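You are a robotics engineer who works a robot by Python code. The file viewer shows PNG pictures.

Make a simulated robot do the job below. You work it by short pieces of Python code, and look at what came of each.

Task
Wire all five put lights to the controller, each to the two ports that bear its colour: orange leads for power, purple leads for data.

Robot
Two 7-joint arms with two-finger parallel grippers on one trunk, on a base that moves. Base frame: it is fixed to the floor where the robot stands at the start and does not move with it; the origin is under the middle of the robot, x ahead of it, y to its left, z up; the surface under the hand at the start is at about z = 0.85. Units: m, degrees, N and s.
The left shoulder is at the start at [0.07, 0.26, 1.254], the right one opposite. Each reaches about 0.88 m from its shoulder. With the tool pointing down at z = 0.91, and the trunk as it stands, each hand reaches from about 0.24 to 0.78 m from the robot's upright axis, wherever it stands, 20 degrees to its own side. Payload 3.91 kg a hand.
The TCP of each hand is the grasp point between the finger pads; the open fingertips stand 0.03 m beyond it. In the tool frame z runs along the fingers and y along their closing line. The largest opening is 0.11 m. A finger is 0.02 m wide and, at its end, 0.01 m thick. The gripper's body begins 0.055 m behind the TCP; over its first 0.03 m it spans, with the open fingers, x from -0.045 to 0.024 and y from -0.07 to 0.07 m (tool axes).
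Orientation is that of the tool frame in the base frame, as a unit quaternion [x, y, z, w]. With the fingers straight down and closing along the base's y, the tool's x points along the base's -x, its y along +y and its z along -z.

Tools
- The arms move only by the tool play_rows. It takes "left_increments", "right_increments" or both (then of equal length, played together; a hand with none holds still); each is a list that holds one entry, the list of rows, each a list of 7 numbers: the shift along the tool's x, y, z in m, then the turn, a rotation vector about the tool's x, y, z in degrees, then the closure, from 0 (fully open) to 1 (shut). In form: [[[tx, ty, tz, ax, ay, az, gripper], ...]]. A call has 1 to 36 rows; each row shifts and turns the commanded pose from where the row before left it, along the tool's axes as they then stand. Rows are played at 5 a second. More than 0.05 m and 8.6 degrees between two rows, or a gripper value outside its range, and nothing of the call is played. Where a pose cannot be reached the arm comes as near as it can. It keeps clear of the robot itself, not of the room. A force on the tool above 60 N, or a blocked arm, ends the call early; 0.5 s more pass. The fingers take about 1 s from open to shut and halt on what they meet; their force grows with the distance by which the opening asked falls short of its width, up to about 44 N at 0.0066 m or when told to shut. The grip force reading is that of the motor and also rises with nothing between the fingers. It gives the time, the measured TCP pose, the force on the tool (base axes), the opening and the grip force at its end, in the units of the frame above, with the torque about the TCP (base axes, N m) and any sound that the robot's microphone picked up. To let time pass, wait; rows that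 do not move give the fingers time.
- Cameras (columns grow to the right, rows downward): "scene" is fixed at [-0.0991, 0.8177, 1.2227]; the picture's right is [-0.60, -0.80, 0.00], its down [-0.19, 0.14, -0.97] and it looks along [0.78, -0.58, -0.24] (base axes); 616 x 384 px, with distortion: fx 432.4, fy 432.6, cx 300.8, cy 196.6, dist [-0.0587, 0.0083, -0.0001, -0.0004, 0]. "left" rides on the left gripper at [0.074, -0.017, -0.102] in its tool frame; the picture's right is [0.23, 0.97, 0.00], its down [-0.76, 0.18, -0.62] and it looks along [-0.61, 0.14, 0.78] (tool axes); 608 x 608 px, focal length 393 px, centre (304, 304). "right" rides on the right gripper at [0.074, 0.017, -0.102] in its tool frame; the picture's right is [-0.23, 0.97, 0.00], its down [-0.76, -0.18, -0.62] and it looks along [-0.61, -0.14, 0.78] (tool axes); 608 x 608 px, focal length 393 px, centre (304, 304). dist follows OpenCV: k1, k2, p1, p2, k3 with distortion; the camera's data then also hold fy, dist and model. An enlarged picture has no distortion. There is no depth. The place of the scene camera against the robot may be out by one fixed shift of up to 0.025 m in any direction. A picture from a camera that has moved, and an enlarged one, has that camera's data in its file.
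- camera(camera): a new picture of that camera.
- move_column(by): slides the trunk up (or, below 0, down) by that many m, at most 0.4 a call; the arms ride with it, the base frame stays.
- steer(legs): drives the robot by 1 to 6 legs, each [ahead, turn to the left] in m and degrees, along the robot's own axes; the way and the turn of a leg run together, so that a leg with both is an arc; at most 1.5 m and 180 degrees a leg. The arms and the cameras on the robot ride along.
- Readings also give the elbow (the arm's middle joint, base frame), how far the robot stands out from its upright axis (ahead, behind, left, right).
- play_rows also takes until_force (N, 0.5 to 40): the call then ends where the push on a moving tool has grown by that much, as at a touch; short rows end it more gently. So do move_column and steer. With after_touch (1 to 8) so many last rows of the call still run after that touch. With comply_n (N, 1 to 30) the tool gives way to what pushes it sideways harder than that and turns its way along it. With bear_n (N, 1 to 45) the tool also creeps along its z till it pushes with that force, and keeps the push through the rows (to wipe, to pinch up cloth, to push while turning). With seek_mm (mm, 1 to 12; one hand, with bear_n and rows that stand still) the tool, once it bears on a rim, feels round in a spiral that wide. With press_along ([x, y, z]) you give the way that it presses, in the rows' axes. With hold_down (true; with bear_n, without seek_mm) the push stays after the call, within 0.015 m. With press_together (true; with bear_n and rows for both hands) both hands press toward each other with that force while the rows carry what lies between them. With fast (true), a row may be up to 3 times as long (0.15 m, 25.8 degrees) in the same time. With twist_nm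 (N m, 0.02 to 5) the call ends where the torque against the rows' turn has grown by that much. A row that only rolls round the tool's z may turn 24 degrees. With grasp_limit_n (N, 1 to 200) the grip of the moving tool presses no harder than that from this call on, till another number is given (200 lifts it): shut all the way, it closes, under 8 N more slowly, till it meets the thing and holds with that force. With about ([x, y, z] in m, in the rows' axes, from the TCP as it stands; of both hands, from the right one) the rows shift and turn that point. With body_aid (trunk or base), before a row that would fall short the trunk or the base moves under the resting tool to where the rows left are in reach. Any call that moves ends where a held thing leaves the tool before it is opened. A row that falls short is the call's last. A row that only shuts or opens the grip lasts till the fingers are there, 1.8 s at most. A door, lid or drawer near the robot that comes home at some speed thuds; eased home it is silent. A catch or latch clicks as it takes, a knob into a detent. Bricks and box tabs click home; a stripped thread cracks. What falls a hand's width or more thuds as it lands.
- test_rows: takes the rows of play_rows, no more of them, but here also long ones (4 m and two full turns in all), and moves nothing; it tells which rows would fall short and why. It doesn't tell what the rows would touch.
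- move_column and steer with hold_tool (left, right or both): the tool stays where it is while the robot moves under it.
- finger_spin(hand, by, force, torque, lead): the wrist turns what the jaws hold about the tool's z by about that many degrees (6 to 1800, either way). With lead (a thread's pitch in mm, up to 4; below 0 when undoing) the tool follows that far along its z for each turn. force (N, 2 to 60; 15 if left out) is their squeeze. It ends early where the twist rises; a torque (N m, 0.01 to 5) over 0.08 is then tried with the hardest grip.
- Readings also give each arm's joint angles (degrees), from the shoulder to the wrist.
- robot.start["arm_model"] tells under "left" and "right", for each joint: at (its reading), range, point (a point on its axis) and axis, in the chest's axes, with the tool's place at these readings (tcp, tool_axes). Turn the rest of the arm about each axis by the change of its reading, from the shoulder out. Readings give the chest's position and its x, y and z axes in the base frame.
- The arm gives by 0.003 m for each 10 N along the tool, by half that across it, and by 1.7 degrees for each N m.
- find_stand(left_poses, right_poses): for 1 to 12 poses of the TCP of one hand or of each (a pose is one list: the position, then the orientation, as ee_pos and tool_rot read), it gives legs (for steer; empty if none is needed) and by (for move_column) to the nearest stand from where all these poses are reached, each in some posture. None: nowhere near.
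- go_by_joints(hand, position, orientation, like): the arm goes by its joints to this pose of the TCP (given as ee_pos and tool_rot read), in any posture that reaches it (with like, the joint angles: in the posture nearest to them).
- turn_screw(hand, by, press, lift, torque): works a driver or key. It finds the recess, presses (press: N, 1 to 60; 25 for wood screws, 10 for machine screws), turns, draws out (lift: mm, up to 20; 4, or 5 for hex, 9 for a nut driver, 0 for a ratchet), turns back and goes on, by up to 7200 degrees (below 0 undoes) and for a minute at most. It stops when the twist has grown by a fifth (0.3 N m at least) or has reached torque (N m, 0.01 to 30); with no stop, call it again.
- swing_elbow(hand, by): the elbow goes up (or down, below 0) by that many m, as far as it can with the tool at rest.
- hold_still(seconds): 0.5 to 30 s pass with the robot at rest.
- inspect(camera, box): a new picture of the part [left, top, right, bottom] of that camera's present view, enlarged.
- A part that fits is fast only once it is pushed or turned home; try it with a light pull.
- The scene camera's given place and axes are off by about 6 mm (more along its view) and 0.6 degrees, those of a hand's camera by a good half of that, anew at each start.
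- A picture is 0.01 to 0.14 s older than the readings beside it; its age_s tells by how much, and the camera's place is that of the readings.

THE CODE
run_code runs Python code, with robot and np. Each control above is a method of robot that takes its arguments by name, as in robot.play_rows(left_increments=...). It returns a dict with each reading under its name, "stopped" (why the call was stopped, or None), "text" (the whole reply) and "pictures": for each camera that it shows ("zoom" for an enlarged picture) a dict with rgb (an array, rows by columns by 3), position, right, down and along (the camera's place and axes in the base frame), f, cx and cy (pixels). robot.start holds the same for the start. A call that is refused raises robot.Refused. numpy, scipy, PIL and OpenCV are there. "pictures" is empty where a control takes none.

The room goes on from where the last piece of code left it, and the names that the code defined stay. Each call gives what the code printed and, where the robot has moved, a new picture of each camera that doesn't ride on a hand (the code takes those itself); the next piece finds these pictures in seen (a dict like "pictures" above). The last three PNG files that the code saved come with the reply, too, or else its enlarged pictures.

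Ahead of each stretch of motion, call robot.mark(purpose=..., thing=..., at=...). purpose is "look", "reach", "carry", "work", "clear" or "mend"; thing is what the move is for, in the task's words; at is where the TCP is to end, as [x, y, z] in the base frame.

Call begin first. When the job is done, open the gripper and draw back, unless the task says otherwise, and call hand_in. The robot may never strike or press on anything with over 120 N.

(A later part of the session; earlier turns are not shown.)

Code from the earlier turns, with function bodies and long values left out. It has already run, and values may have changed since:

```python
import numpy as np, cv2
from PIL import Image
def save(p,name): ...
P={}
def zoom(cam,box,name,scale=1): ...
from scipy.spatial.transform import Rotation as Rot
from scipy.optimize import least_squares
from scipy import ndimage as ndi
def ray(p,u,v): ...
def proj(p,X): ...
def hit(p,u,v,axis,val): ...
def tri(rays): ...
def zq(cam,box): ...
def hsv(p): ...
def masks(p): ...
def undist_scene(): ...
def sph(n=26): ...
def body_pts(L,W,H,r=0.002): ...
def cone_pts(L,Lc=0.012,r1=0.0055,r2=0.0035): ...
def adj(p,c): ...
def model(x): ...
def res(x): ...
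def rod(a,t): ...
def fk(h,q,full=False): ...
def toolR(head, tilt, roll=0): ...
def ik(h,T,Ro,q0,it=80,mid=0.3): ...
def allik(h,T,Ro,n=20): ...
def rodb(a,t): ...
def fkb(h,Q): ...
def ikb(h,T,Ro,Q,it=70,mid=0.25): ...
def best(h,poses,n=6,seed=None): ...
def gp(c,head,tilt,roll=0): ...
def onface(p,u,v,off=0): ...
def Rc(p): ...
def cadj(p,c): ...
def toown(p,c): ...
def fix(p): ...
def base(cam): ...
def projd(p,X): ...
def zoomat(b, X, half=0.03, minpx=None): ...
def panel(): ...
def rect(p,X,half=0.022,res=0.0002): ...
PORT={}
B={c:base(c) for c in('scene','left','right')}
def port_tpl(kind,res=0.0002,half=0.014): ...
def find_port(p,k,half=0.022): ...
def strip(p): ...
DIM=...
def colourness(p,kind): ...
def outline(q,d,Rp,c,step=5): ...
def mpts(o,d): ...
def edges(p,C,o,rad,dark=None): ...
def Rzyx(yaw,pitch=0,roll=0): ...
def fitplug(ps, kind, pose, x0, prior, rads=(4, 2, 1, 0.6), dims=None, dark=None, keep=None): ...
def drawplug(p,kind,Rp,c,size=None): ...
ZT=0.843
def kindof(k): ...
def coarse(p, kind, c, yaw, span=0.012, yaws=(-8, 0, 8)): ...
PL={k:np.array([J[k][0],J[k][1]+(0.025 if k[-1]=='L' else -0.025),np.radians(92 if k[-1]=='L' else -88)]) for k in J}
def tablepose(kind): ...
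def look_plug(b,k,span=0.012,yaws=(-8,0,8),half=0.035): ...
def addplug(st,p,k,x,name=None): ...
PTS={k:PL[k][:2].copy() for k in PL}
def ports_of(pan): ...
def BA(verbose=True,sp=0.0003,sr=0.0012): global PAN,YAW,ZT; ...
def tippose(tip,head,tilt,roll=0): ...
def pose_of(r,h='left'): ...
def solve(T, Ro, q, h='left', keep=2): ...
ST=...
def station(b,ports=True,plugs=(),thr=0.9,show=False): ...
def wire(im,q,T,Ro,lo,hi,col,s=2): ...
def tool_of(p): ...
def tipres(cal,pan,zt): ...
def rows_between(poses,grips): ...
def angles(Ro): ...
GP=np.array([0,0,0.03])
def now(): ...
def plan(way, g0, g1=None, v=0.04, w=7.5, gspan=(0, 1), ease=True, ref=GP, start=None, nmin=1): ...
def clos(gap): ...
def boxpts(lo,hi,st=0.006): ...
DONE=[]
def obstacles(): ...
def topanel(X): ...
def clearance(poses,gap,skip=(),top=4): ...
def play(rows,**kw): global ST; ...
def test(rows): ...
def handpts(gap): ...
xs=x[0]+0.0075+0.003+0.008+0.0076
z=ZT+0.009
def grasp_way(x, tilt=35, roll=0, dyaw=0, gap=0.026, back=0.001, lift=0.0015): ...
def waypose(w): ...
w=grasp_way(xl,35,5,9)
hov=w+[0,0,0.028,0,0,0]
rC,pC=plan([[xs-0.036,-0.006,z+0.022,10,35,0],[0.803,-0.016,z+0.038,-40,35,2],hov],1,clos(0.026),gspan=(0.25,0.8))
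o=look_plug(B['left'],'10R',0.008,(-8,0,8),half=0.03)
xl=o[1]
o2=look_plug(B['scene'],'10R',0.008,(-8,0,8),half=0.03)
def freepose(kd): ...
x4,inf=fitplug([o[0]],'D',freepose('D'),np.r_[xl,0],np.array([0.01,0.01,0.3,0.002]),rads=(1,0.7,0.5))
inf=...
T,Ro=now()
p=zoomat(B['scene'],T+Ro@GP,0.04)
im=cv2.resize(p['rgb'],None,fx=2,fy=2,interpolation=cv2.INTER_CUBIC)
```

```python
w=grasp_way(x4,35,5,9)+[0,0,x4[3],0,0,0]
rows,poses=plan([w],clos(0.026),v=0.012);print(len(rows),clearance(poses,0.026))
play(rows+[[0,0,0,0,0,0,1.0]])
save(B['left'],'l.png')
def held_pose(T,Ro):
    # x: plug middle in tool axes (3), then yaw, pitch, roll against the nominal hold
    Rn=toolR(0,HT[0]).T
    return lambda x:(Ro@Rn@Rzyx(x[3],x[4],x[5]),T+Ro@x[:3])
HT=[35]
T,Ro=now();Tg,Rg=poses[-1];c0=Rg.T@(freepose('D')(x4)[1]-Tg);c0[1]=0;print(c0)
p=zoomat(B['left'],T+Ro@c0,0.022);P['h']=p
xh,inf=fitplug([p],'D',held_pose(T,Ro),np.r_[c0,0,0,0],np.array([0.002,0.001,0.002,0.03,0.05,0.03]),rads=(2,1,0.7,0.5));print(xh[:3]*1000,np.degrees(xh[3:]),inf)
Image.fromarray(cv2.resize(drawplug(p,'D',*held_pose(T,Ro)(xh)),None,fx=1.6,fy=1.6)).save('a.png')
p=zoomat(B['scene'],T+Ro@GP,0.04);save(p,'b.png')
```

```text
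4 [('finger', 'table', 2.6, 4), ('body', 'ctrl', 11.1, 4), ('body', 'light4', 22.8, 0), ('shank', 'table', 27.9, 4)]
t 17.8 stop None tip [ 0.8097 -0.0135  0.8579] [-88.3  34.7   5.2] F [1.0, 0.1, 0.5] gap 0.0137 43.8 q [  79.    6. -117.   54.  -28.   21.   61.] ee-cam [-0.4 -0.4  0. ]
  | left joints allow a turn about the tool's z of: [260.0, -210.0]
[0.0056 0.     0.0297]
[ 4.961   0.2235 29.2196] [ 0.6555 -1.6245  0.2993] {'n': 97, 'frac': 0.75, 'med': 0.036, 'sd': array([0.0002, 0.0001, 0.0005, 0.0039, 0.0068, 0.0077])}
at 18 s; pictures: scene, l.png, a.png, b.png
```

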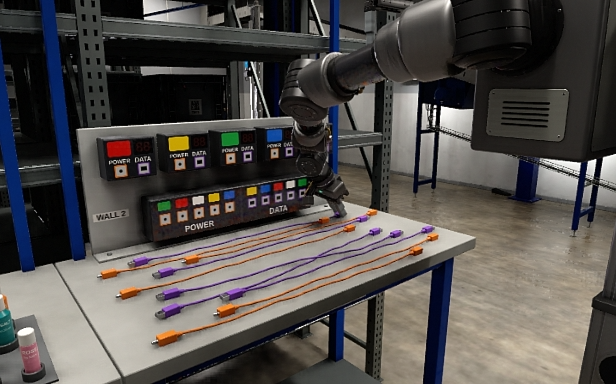

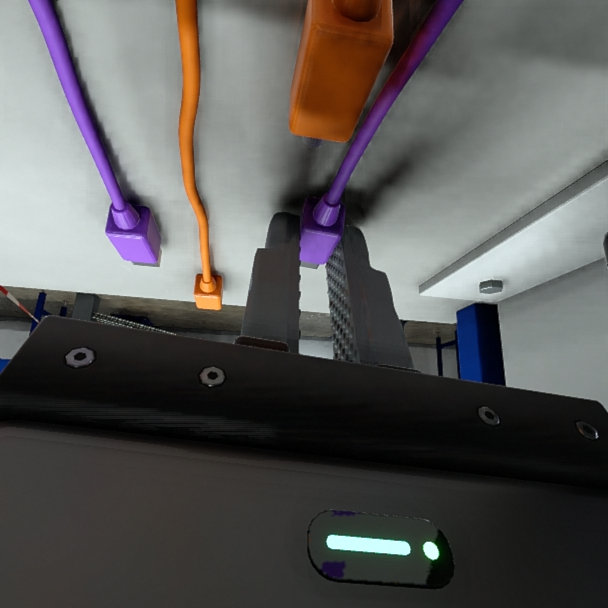

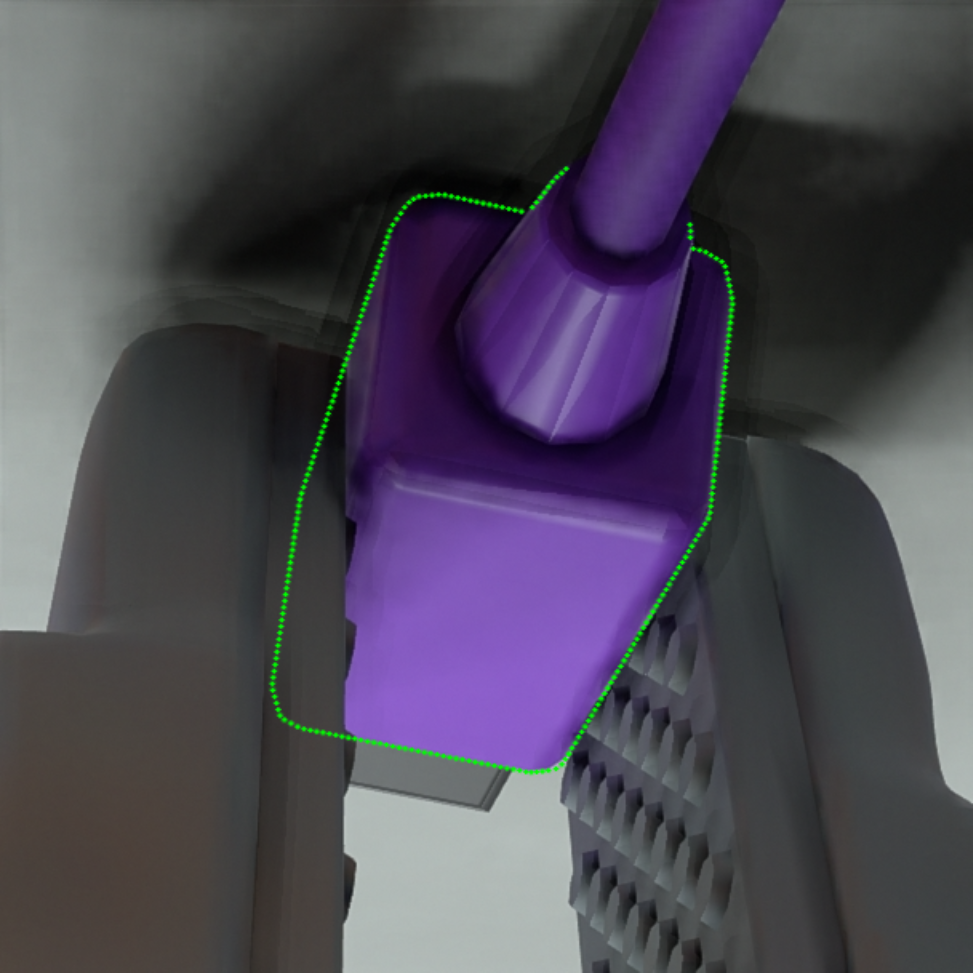

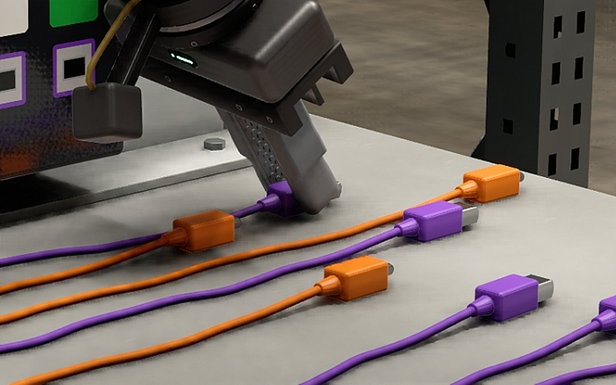

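```python
TIPLEN={'D':0.013,'P':0.010}
HOLD={}
def keepheld(p,o,m): return ~((m[:,1]<-0.004)&(m[:,0]>-0.011))
def measure_hold(kd,x0,prior=(0.001,0.0005,0.001,0.015,0.03,0.015),show=None):
    T,Ro=tool_of(B['left']);p=zoomat(B['left'],T+Ro@x0[:3],0.022)
    x,inf=fitplug([p],kd,held_pose(T,Ro),x0,np.array(prior),rads=(2,1,0.7,0.5),keep=keepheld)
    HOLD.update(kd=kd,x=x);print('hold',(x[:3]*1000).round(2),np.degrees(x[3:]).round(2),inf['frac'],inf['med'],(inf['sd'][:3]*1000).round(2))
    if show: Image.fromarray(drawplug(p,kd,*held_pose(T,Ro)(x))).save(show)
    return x
def plug_in_tool():
    x=HOLD['x'];Rp=toolR(0,HT[0]).T@Rzyx(*x[3:]);return Rp,x[:3]+Rp[:,0]*(0.014+TIPLEN[HOLD['kd']])
def port_way(k,d,shift=np.zeros(3),Rfix=np.eye(3)):
    # way point that puts the plug's tip d before port k
    n,t,Z=panel();Rp,tip=plug_in_tool();Ro=Rfix@np.c_[n,t,Z]@Rp.T;T=PORT[k]+shift-n*d-Ro@tip
    return np.r_[T+Ro@GP,angles(Ro)]
def plug_gap(poses):
    Rp,tip=plug_in_tool();return round(float(-max(topanel(T_+R_@tip)[0] for T_,R_ in poses))*1000,1)
def cord_span(poses,free):
    Rp,tip=plug_in_tool();j=tip-Rp[:,0]*(TIPLEN[HOLD['kd']]+0.038+0.025)
    return round(float(max(np.linalg.norm(T_+R_@j-free) for T_,R_ in poses)+0.025),3)
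def junction(k): x=PL[k];return np.array([x[0]-0.024*np.cos(x[2]),x[1]-0.024*np.sin(x[2]),ZT+0.007])
measure_hold('D',np.r_[c0,0,0,0])
we=port_way('cDred',0.010);print(we)
rows,poses=plan([[0.806,0.0,0.893,-80,35,4],[0.797,0.08,0.925,-42,35,1],[we[0]-0.028,we[1]-0.008,we[2]+0.001,-4,we[4],we[5]],we],1)
print(len(rows),clearance(poses,0.015),plug_gap(poses),cord_span(poses,junction('10L')),test(rows))
```

```text
hold [ 4.97  0.21 29.2 ] [ 0.6  -1.66  0.17] 0.66 0.039 [0.31 0.14 0.63]
[ 0.839   0.1668  0.9247  1.0994 33.3385 -0.1854]
14 [('finger', 'table', 2.3, 0), ('body', 'ctrl', 10.4, 0), ('finger', 'ctrl', 23.3, 14), ('body', 'light4', 26.6, 2)] 10.0 0.536 every row is in reach
at 18 s; pictures: scene, 194_zoom.png
```

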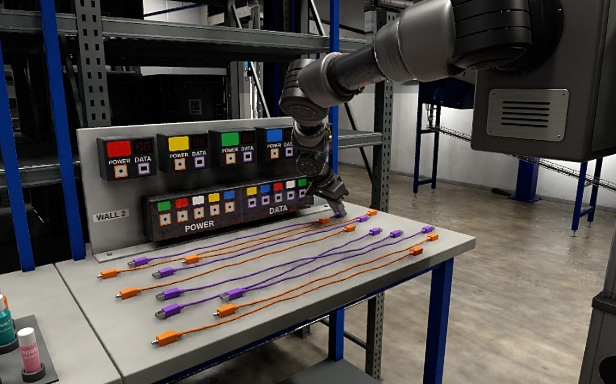

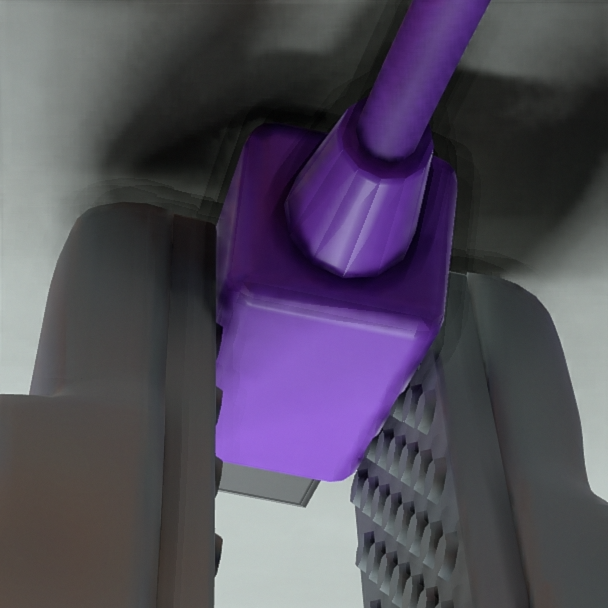

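```python
robot.mark(purpose='carry',thing='purple lead, red data port of the controller',at=poses[-1][0].tolist())
play(rows);save(B['left'],'l.png')
measure_hold('D',HOLD['x'],show='a.png')
T,Ro=now();p=zoomat(B['scene'],PORT['cDred']-[0.02,0,0],0.04);save(p,'b.png')
```

```text
t 21.0 stop None tip [0.8394 0.165  0.9235] [ 1.2 33.2 -0.7] F [0.5, -0.8, 0.3] gap 0.0137 44.0 q [  81.   22. -100.   85.  -58.  -36.  146.] ee-cam [-1.2  0.8  0.3]
  | left joints allow a turn about the tool's z of: [340.0, -230.0]
hold [ 4.74  0.3  29.69] [ 0.18 -1.85  0.  ] 0.63 0.032 [0.29 0.13 0.59]
at 21 s; pictures: scene, l.png, a.png, b.png
```

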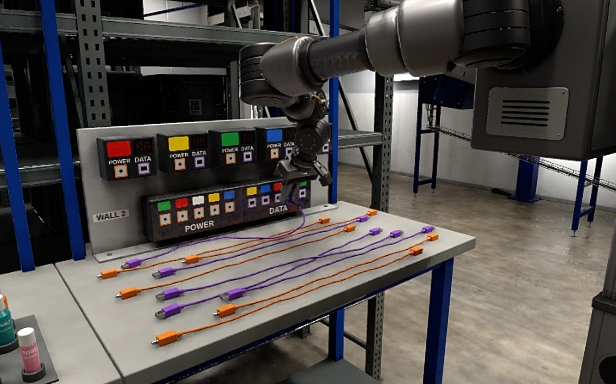

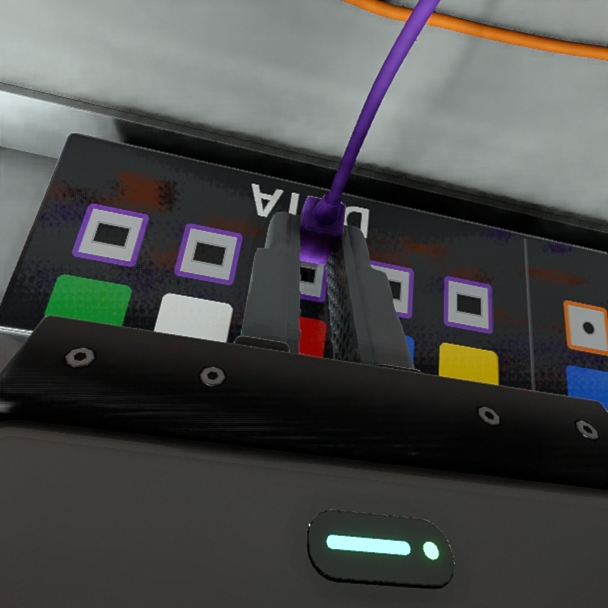

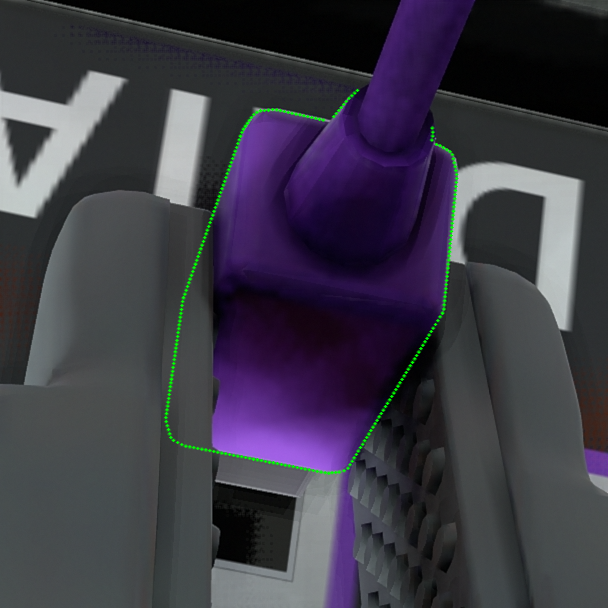

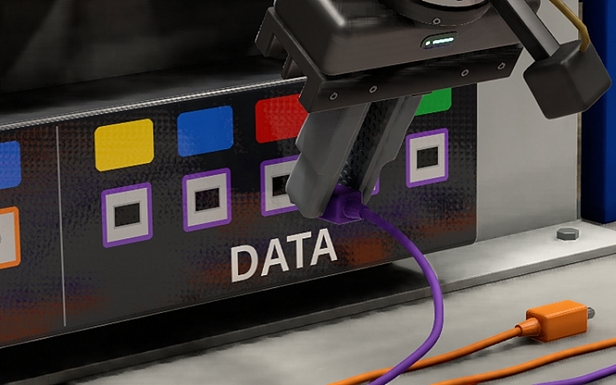

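```python
BAND=[0.01195]
def locate(b,verbose=True,near=None):
    # pose of the hand camera against the panel, from the coloured frames of the ports
    n,t,Z=panel();q0=fix(b);ps={}
    for k,X in PORT.items():
        uv=proj(q0,X);z=(X-q0['position'])@q0['along']
        if z>0.05 and 8<uv[0]<600 and 8<uv[1]<345+0.14*uv[0] and (near is None or np.linalg.norm(X-near)<0.2):
            p=zoomat(b,X,0.026)
            if p is not None: ps[k]=(p,colourness(p,k[1]),p['rgb'].min(2).astype(np.float32))
    c=np.zeros(6);al=np.arange(-0.009,0.00901,0.001);s=np.arange(-0.0065,0.00651,0.0001)
    for rad in(0.004,0.0015,0.0008):
        M=[]
        for k,(p,C,G) in ps.items():
            q=cadj(fix(p),c)
            for a,bv in((t,Z),(-t,Z),(Z,t),(-Z,t)):
                X=PORT[k]+BAND[0]*a+al[:,None]*bv;U=proj(q,X[:,None]+s[None,:,None]*a)-0.5
                if U.min()<0 or U.max()>607: continue
                pc=ndi.map_coordinates(C,[U[...,1],U[...,0]],order=1);pg=ndi.map_coordinates(G,[U[...,1],U[...,0]],order=1)
                g=ndi.gaussian_filter1d(pc,2,axis=1,order=1);sc=np.minimum(np.roll(g,12,1),-np.roll(g,-12,1));sc[:,abs(s)>rad]=-1
                for i in range(len(al)):
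                    j=sc[i].argmax()
                    if sc[i,j]<0.015 or pg[i,j-21]<60 or pg[i,j-21]<1.35*pg[i,j+21]: continue
                    w1=np.clip(g[i,j-18:j-5],0,None);w2=np.clip(-g[i,j+6:j+19],0,None);e1=w1@s[j-18:j-5]/w1.sum();e2=w2@s[j+6:j+19]/w2.sum()
                    Xm=X[i]+a*(e1+e2)/2;u=proj(q,Xm);o,d=ray(fix(p),*u);M.append((X[i],a,d,list(ps).index(k)))
        if len(M)<12: print('locate: too few',len(M));return None
        Xs=np.array([m[0] for m in M]);As=np.array([m[1] for m in M]);Ds=np.array([m[2] for m in M])@Rc(q0)
        def f(c):
            q=cadj(q0,c);d=Ds@Rc(q).T;o=q['position'];H=o+d*(((Xs-o)@n)/(d@n))[:,None]
            return np.r_[((H-Xs)*As).sum(1)/0.00015,c[:3]/0.0015,c[3:]/0.003]
        sol=least_squares(f,c,x_scale=0.002,loss='cauchy',f_scale=max(1,rad/0.001));c=sol.x
    r=sol.fun[:-6];T0,R0_=tool_of(b);q=cadj(q0,c);Rd=Rc(q)@Rc(q0).T;T1=q['position']+Rd@(T0-q0['position']);R1=Rd@R0_
    ids=np.array([m[3] for m in M])
    if verbose: print('locate n',len(r),{k:(int((ids==i).sum()),round(float(np.median(abs(r[ids==i]))*0.15),2)) for i,k in enumerate(ps) if (ids==i).any()},'dT',((T1+R1@GP-T0-R0_@GP)*1000).round(2),'dR',np.degrees(Rot.from_matrix(Rd).as_rotvec()).round(2))
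    return T1,R1
def tip_error(k,T,Ro):
    n,t,Z=panel();Rp,tip=plug_in_tool();A=np.c_[n,t,Z]
    return A.T@(T+Ro@tip-PORT[k]),np.degrees(Rot.from_matrix(A.T@Ro@Rp).as_rotvec())
TL=locate(B['left']);e,a=tip_error('cDred',*TL);print((e*1000).round(2),a.round(2))
Te,Re=pose_of(ST);print('by ee',tip_error('cDred',Te,Re),'by cam',tip_error('cDred',*tool_of(B['left'])))
# overlay of the metal tip and the hole
T,Ro=tool_of(B['left']);p=zoomat(B['left'],T+Ro@plug_in_tool()[1],0.018);im=cv2.resize(p['rgb'],None,fx=2,fy=2,interpolation=cv2.INTER_CUBIC);Rp,c=held_pose(T,Ro)(HOLD['x'])
wire(im,fix(p),c,Rp,[0.014,-0.006,0.004],[0.025,0.006,0.004],(255,0,0))
n,t,Z=panel();Rr=Ro@TL[1].T;wire(im,fix(p),T+Rr@(PORT['cDred']-TL[0]),Rr@np.c_[n,t,Z],[0,-0.0065,-0.0045],[0,0.0065,0.0045],(0,255,0));Image.fromarray(im).save('a.png')
```

```text
locate n 347 {'cPblue': (57, 0.02), 'cDyellow': (76, 0.03), 'cDblue': (42, 0.08), 'cDred': (20, 0.08), 'cDwhite': (76, 0.03), 'cDgreen': (76, 0.01)} dT [-0.22  1.09 -0.5 ] dR [ 0.2  -0.99  0.18]
[-9.39 -0.73 -1.54] [-0.55 -1.08 -0.16]
by ee (array([-0.0081, -0.001 , -0.001 ]), array([-0.6061, -0.085 , -0.2649])) by cam (array([-0.0092, -0.0019, -0.0014]), array([-0.7326, -0.0919, -0.3303]))
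at 21 s; pictures: a.png
```

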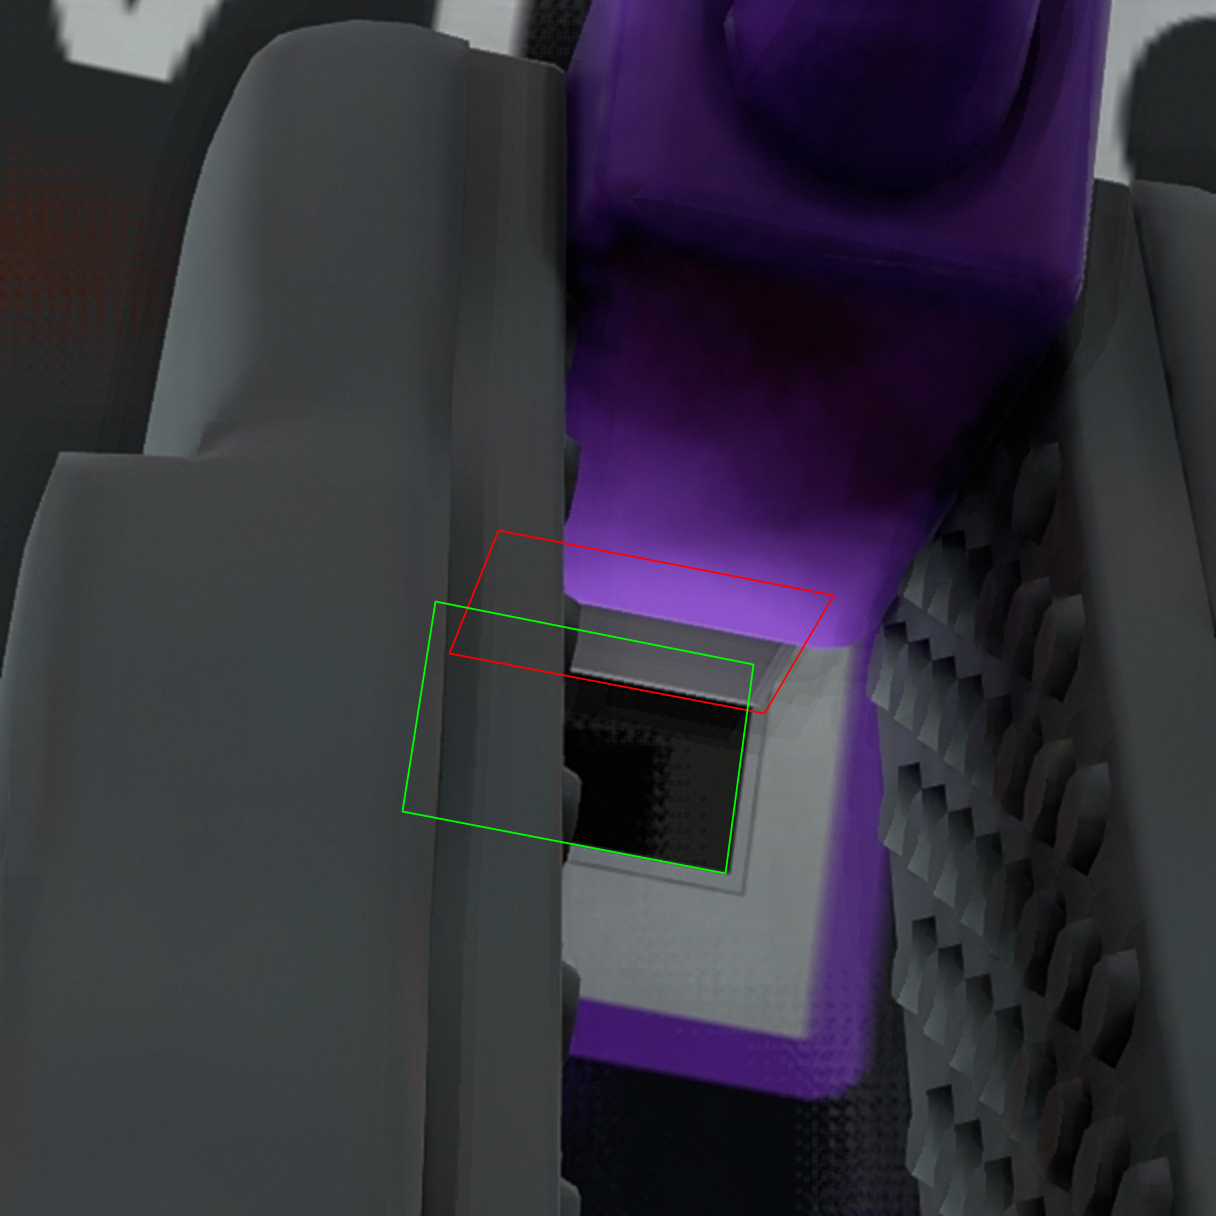

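```python
def locate(b,verbose=True,near=None):
    n,t,Z=panel();q0=fix(b);ps={}
    for k,X in PORT.items():
        uv=proj(q0,X);z=(X-q0['position'])@q0['along']
        if z>0.05 and 8<uv[0]<600 and 8<uv[1]<345+0.14*uv[0] and (near is None or np.linalg.norm(X-near)<0.2):
            p=zoomat(b,X,0.026)
            if p is not None: ps[k]=(p,colourness(p,k[1]),p['rgb'].min(2).astype(np.float32))
    c=np.zeros(6);al=np.arange(-0.009,0.00901,0.001);s=np.arange(-0.0065,0.00651,0.0001)
    for rad in(0.004,0.0015,0.0008):
        M=[]
        for k,(p,C,G) in ps.items():
            q=cadj(fix(p),c)
            for a,bv in((t,Z),(-t,Z),(Z,t),(-Z,t)):
                X=PORT[k]+BAND[0]*a+al[:,None]*bv;U=proj(q,X[:,None]+s[None,:,None]*a)-0.5
                if U.min()<0 or U.max()>607: continue
                pc=ndi.map_coordinates(C,[U[...,1],U[...,0]],order=1);pg=ndi.map_coordinates(G,[U[...,1],U[...,0]],order=1)
                g=ndi.gaussian_filter1d(pc,2,axis=1,order=1);sc=np.minimum(np.roll(g,12,1),-np.roll(g,-12,1));sc[:,abs(s)>rad]=-1
                for i in range(len(al)):
                    j=sc[i].argmax()
                    if sc[i,j]<0.015 or pg[i,j-21]<60 or pg[i,j-21]<1.35*pg[i,j+21]: continue
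                    w1=np.clip(g[i,j-18:j-5],0,None);w2=np.clip(-g[i,j+6:j+19],0,None);e1=w1@s[j-18:j-5]/w1.sum();e2=w2@s[j+6:j+19]/w2.sum()
                    Xm=X[i]+a*(e1+e2)/2;u=proj(q,Xm);o,d=ray(fix(p),*u);M.append((X[i],a,d,list(ps).index(k)))
        if len(M)<12: print('locate: too few',len(M));return None
        Xs=np.array([m[0] for m in M]);As=np.array([m[1] for m in M]);Ds=np.array([m[2] for m in M])@Rc(q0);wp=np.sqrt(len(M)/10)
        def f(c):
            q=cadj(q0,c);d=Ds@Rc(q).T;o=q['position'];H=o+d*(((Xs-o)@n)/(d@n))[:,None]
            return np.r_[((H-Xs)*As).sum(1)/0.00015-c[6],c[:3]/0.0015*wp,c[3:6]/0.002*wp,c[6]*wp]
        rho=lambda z:np.array([np.where(np.arange(len(z))<len(M),a_,b_) for a_,b_ in((np.log1p(z),z),(1/(1+z),1+0*z),(-1/(1+z)**2,0*z))])
        sol=least_squares(f,np.r_[c[:6],0],x_scale=np.r_[[0.002]*6,1],loss=rho,f_scale=max(1,rad/0.0005));c=sol.x[:6]
    r=sol.fun[:-7];T0,R0_=tool_of(b);q=cadj(q0,c);Rd=Rc(q)@Rc(q0).T;T1=q['position']+Rd@(T0-q0['position']);R1=Rd@R0_
    ids=np.array([m[3] for m in M])
    if verbose: print('locate',{k:(int((ids==i).sum()),round(float(np.median(abs(r[ids==i]))*0.15),2)) for i,k in enumerate(ps) if (ids==i).any()},'dT',((T1+R1@GP-T0-R0_@GP)*1000).round(2),'dR',np.degrees(Rot.from_matrix(Rd).as_rotvec()).round(2),'band',round(sol.x[6]*0.15,2))
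    return T1,R1
TL=locate(B['left']);e,a=tip_error('cDred',*TL);print((e*1000).round(2),a.round(2))
```

```text
locate {'cPblue': (57, 0.02), 'cDyellow': (76, 0.02), 'cDblue': (41, 0.05), 'cDred': (20, 0.09), 'cDwhite': (76, 0.01), 'cDgreen': (76, 0.04)} dT [-0.41  1.26  0.17] dR [0.09 0.   0.01] band 0.1
[-9.61 -0.62 -1.27] [-0.64 -0.09 -0.32]
at 21 s; pictures: 214_zoom.png, 215_zoom.png, 216_zoom.png
```

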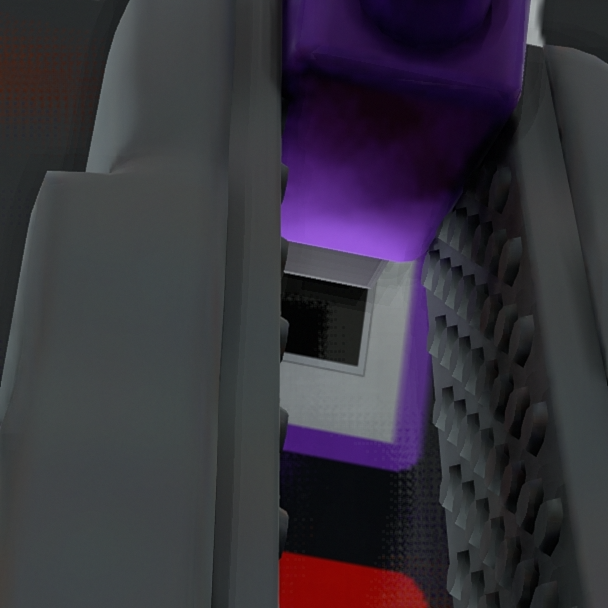

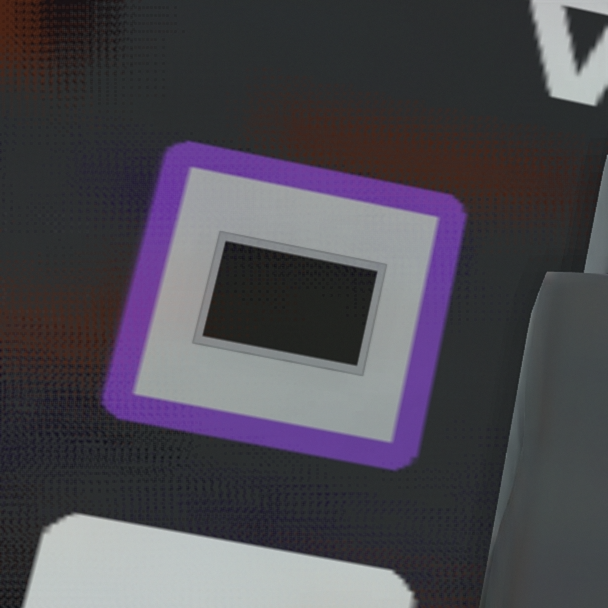

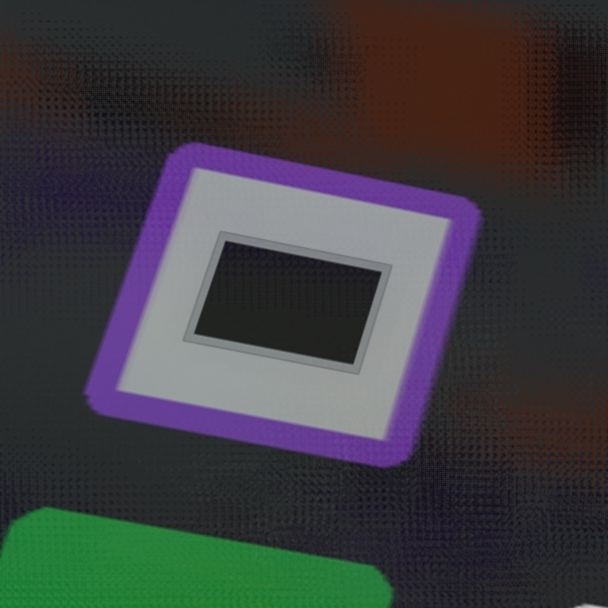

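```python
BAND[0]=0.01205
def axis_rows(k,TL,ds,g=1.0):
    poses=[TL]+[waypose(port_way(k,d)) for d in ds];return rows_between(poses,[g]*len(ds)),poses
rows,poses=axis_rows('cDred',TL,[0.006,0.003,0.001,-0.001,-0.003,-0.005,-0.007,-0.009,-0.011])
robot.mark(purpose='work',thing='purple lead, red data port of the controller',at=waypose(port_way('cDred',-0.013))[0].tolist())
play(rows,until_force=5)
measure_hold('D',HOLD['x'],show='a.png');TL=locate(B['left']);e,a=tip_error('cDred',*TL);print((e*1000).round(2),a.round(2));save(B['left'],'l.png')
```

```text
t 23.5 stop stopped in row 9 (left hand): the force on the tool changed by as much as was asked; the commanded pose now lies on the row's line, as far along as the tool got tip [0.8571 0.1669 0.9246] [ 1.6 33.2  0. ] F [-0.6, -1.3, -1.6] gap 0.0137 44.1 q [ 81.  21. -99.  80. -57. -34. 144.] ee-cam [ 0.1  0.5 -1.9]
  | left joints allow a turn about the tool's z of: [340.0, -220.0]
  | stopped in row 9 (left hand): the force on the tool changed by as much as was asked; the commanded pose now lies on the row's line, as far along as the tool got
hold [ 4.81  0.28 29.51] [-0.03 -1.82  0.26] 0.61 0.043 [0.26 0.12 0.52]
locate {'cDyellow': (76, 0.02), 'cDblue': (62, 0.02), 'cDred': (11, 0.01), 'cDwhite': (76, 0.01), 'cDgreen': (76, 0.02)} dT [-0.78  0.35  0.55] dR [0.02 0.   0.03] band 0.01
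[ 7.57 -0.04  0.32] [ 0.31 -0.03 -0.09]
at 24 s; pictures: scene, a.png, l.png
```

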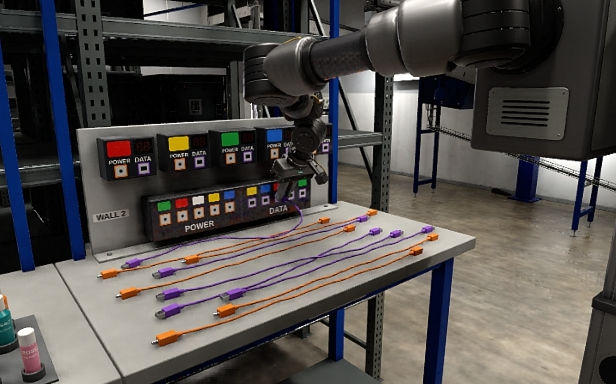

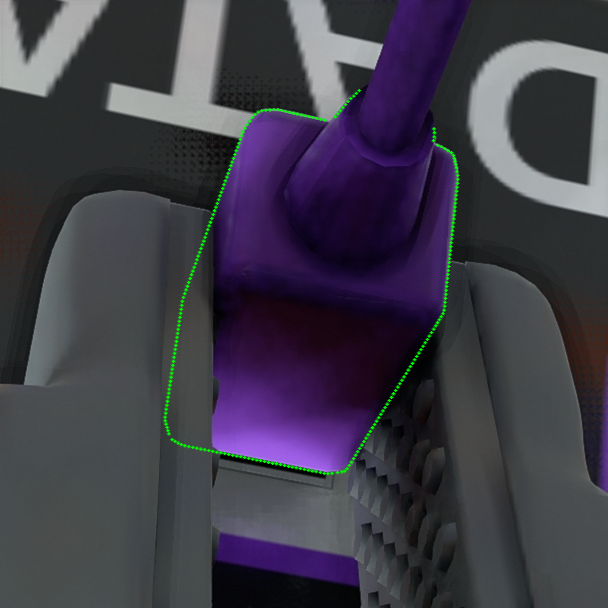

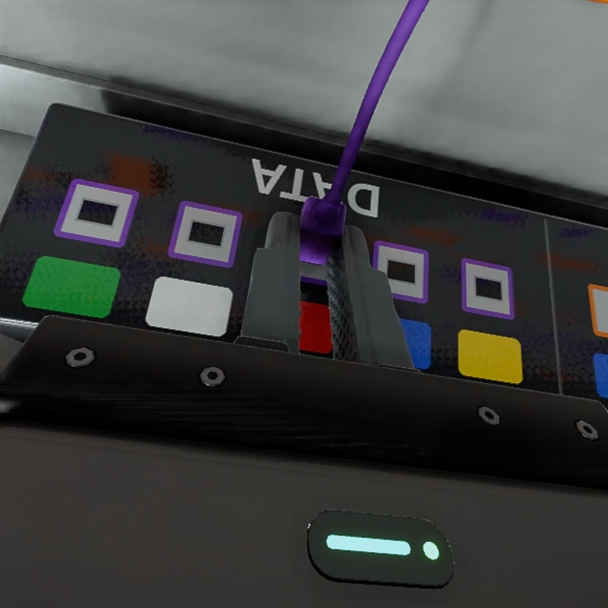

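```python
def straight(TL,steps,g=1.0):
    n,t,Z=panel();v=TL[1].T@n;return [[*(v*s).tolist(),0,0,0,g] for s in steps]
play(straight(TL,[0.002,0.002,0.0015,0.0015,0.001,0.001,0.001,0,0]),until_force=25)
measure_hold('D',HOLD['x'],show='a.png');TL=locate(B['left']);e,a=tip_error('cDred',*TL);print((e*1000).round(2),a.round(2))
p=zoomat(B['scene'],PORT['cDred']-[0.02,0,0],0.03);save(p,'b.png')
```

```text
t 25.5 stop None tip [0.8618 0.1669 0.9254] [ 1.6 32.7 -0. ] F [-12.2, -0.2, 0.5] gap 0.0137 44.7 q [ 81.  20. -99.  77. -57. -33. 142.] ee-cam [ 1.3  0.  -1.4]
  | left joints allow a turn about the tool's z of: [340.0, -220.0]
  | heard: snap
hold [ 5.03  0.23 29.14] [ 0.12 -1.41  0.27] 0.61 0.047 [0.31 0.14 0.62]
locate {'cDyellow': (76, 0.03), 'cDblue': (68, 0.02), 'cDred': (11, 0.02), 'cDwhite': (76, 0.02), 'cDgreen': (76, 0.04)} dT [-0.2   0.49 -0.16] dR [ 0.09  0.01 -0.01] band 0.01
[12.42 -0.04  0.23] [0.36 0.89 0.04]
at 26 s; pictures: scene, a.png, b.png
```

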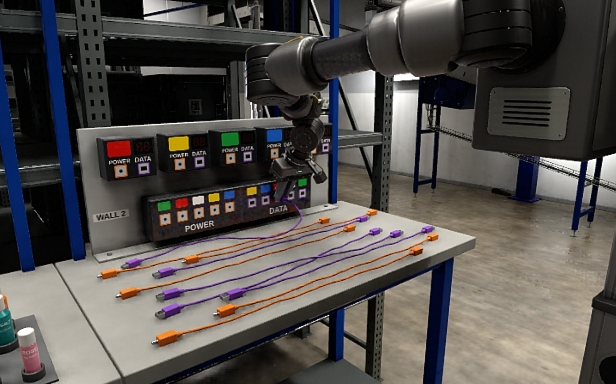

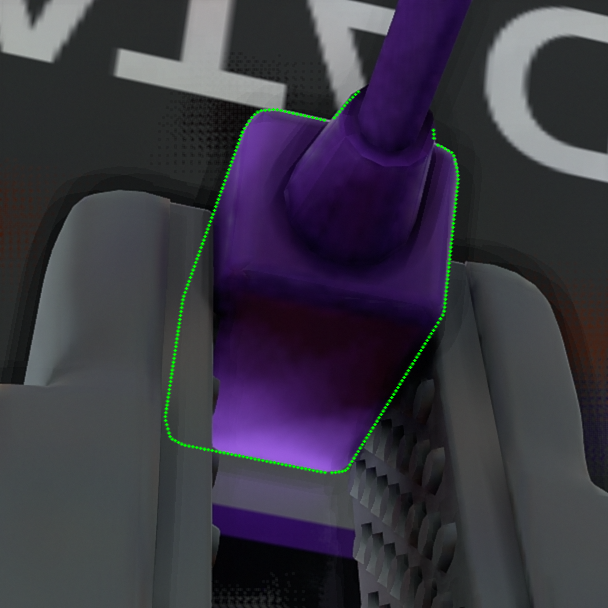

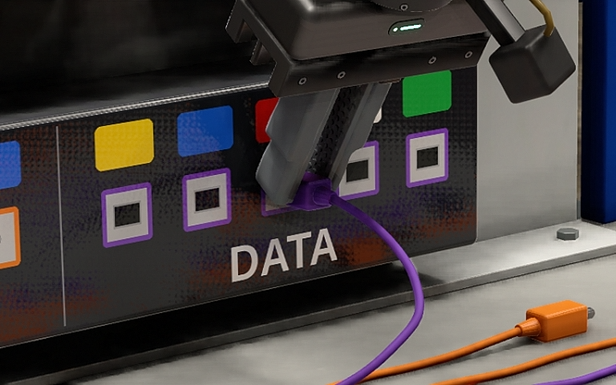

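```python
play(straight(TL,[-0.003,-0.0025,-0.0012,0,0]))
measure_hold('D',HOLD['x']);TL=locate(B['left']);e,a=tip_error('cDred',*TL);print((e*1000).round(2),a.round(2))
zoom('scene',[90,195,380,330],'a',1.9);B['right']=base('right');save(B['right'],'r.png')
```

```text
t 26.6 stop None tip [0.8621 0.1672 0.9244] [ 1.7 33.4  0. ] F [2.0, 0.6, -0.6] gap 0.0137 44.1 q [ 81.  21. -99.  79. -57. -34. 143.] ee-cam [ 1.1 -0.2 -2.2]
  | left joints allow a turn about the tool's z of: [340.0, -220.0]
hold [ 5.12  0.18 28.95] [ 0.16 -1.31  0.2 ] 0.62 0.037 [0.29 0.13 0.57]
locate {'cDyellow': (76, 0.01), 'cDblue': (66, 0.02), 'cDred': (11, 0.02), 'cDwhite': (76, 0.01), 'cDgreen': (76, 0.02)} dT [-0.53  0.17  0.61] dR [ 0.02 -0.    0.02] band 0.01
[12.24 -0.06  0.35] [0.24 0.29 0.22]
a (385, 616, 3) 904.0 449.0 52.0
at 27 s; pictures: scene, a.png, r.png
```

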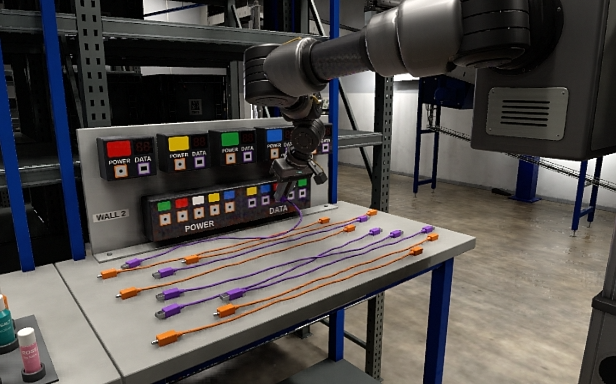

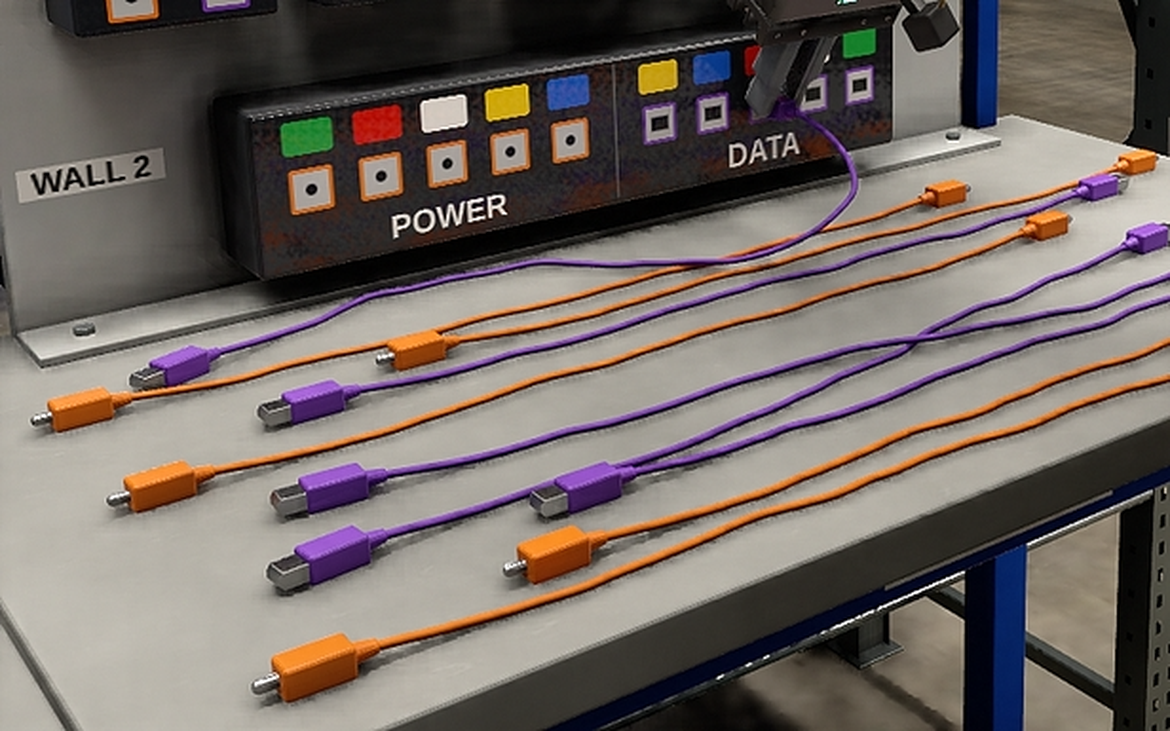

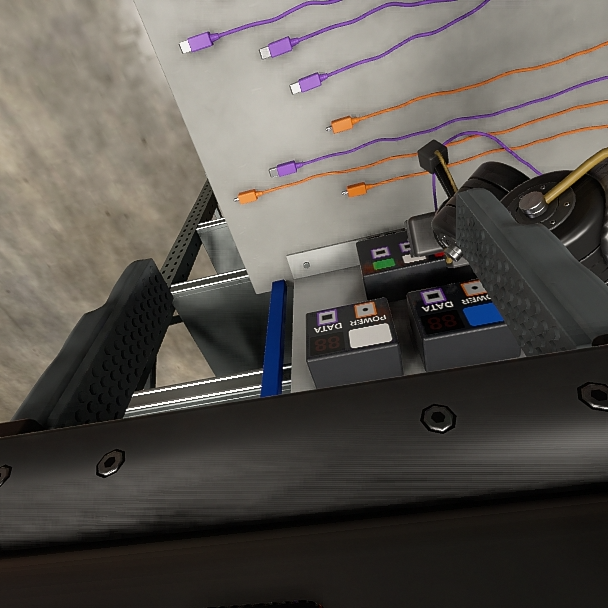

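```python
DONE.append('cDred');TIPLEN['D']=0.0125
def survey(ks,cam='scene',span=0.015,yaws=(-16,-8,0,8,16),show='a.png'):
    ims=[]
    for k in ks:
        o=look_plug(B[cam],k,span,yaws)
        if o is None: print(k,'not in view');continue
        print(k,o[1][:2],np.degrees(o[1][2]).round(1),'moved',((o[1]-PL[k])[:2]*1000).round(1),o[2]['frac'],o[2]['med']);SV[k]=o[1]
        ims.append(drawplug(o[0],kindof(k),*tablepose(kindof(k))(o[1]),size=300))
    if ims and show: Image.fromarray(np.hstack(ims)).save(show)
SV={}
for k in PL:
    if k!='10R': PL[k][:2]=PTS[k]
survey(['8L','9L','10L'])
GAP=0.025
def leave_and_hover(k,via,roll=0,dyaw=0,tilt=35,up=0.028,gap=GAP):
    T,Ro=now();a=angles(Ro);tip=T+Ro@GP
    w=grasp_way(PL[k],tilt,roll,dyaw,gap,back=0.0033)
    rows,poses=plan([np.r_[tip-0.028*Ro[:,2]+[-0.004,0,0],a]]+via+[w+[0,0,up,0,0,0]],clos(GAP),clos(gap),v=0.045,w=8,gspan=(0.3,0.7))
    rows=[[0,0,0,0,0,0,clos(GAP)]]+rows
    print(len(rows),clearance(poses[3:]+[waypose(w)],gap,skip=('table',)),test(rows))
    return rows,poses,w
rows,poses,w=leave_and_hover('8L',[[0.785,0.27,0.965,25,35,0],[0.752,0.45,0.925,78,35,0]])
```

```text
8L [0.7499 0.4815] 93.4 moved [ 0.4 -0.3] 0.51 0.248
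9L [0.7802 0.6478] 91.7 moved [ 0.6 -0.1] 0.92 0.173
10L [0.807  0.5914] 110.8 moved [-0.2 16.3] 0.77 0.054
15 [('finger', 'cDred', 46.5, 0), ('body', 'ctrl', 49.9, 12), ('body', 'light1', 54.0, 9), ('finger', 'ctrl', 55.0, 0)] every row is in reach
at 27 s; pictures: scene, a.png
```

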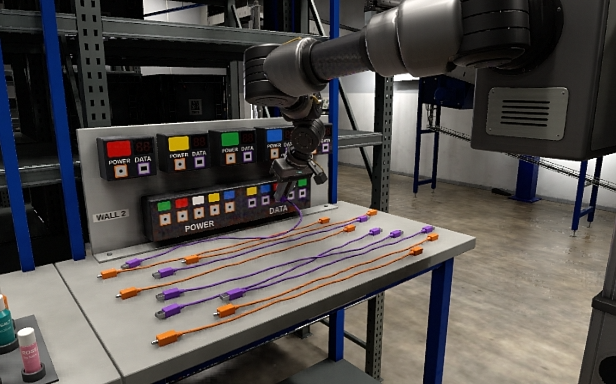

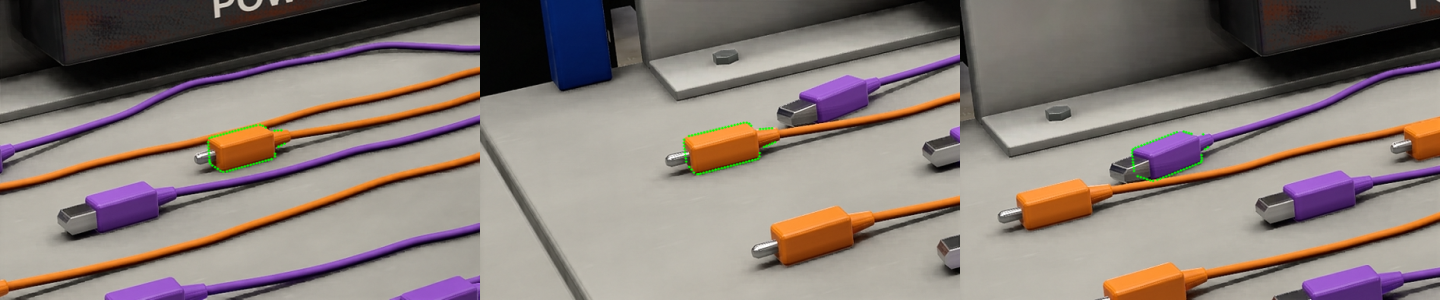

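```python
def go_next(rows,poses,w,thing):
    robot.mark(purpose='clear',thing=THING[0],at=poses[2][0].tolist());robot.play_rows(left_increments=[rows[:1]])
    robot.mark(purpose='reach',thing=thing,at=waypose(w)[0].tolist());THING[0]=thing
    return play(rows[1:])
THING=['purple lead']
def see_plug(k,span=0.008,yaws=(-6,0,6),show='a.png'):
    kd=kindof(k);o=look_plug(B['left'],k,span,yaws,half=0.028)
    x4,inf=fitplug([o[0]],kd,freepose(kd),np.r_[o[1],0],np.array([0.01,0.01,0.3,0.002]),rads=(1.5,1,0.7,0.5))
    print(k,x4[:2],np.degrees(x4[2]).round(1),'dz',round(x4[3]*1000,1),'off',((x4[:2]-PL[k][:2])*1000).round(1),inf['frac'],inf['med'])
    Image.fromarray(np.hstack([B['left']['rgb'],drawplug(o[0],kd,*freepose(kd)(x4))])).save(show);return x4,inf
go_next(rows,poses,w,'orange lead')
x4,inf=see_plug('8L')
p=zoomat(B['scene'],PORT['cDred']-[0.02,0,0],0.03);save(p,'b.png')
```

```text
t 33.1 stop None tip [0.747  0.4855 0.8853] [91.9 35.2  0.3] F [-0.1, 0.1, -0.7] gap 0.0247 0.0 q [  34.   26.  -23.   76.   -3. -108.  100.] ee-cam [ 0.1  0.6 -1.4]
  | left joints allow a turn about the tool's z of: [90.0, -120.0]
8L [0.7481 0.483 ] 92.3 dz 0.7 off [-1.4  1.2] 0.91 0.025
at 33 s; pictures: scene, a.png, b.png
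```

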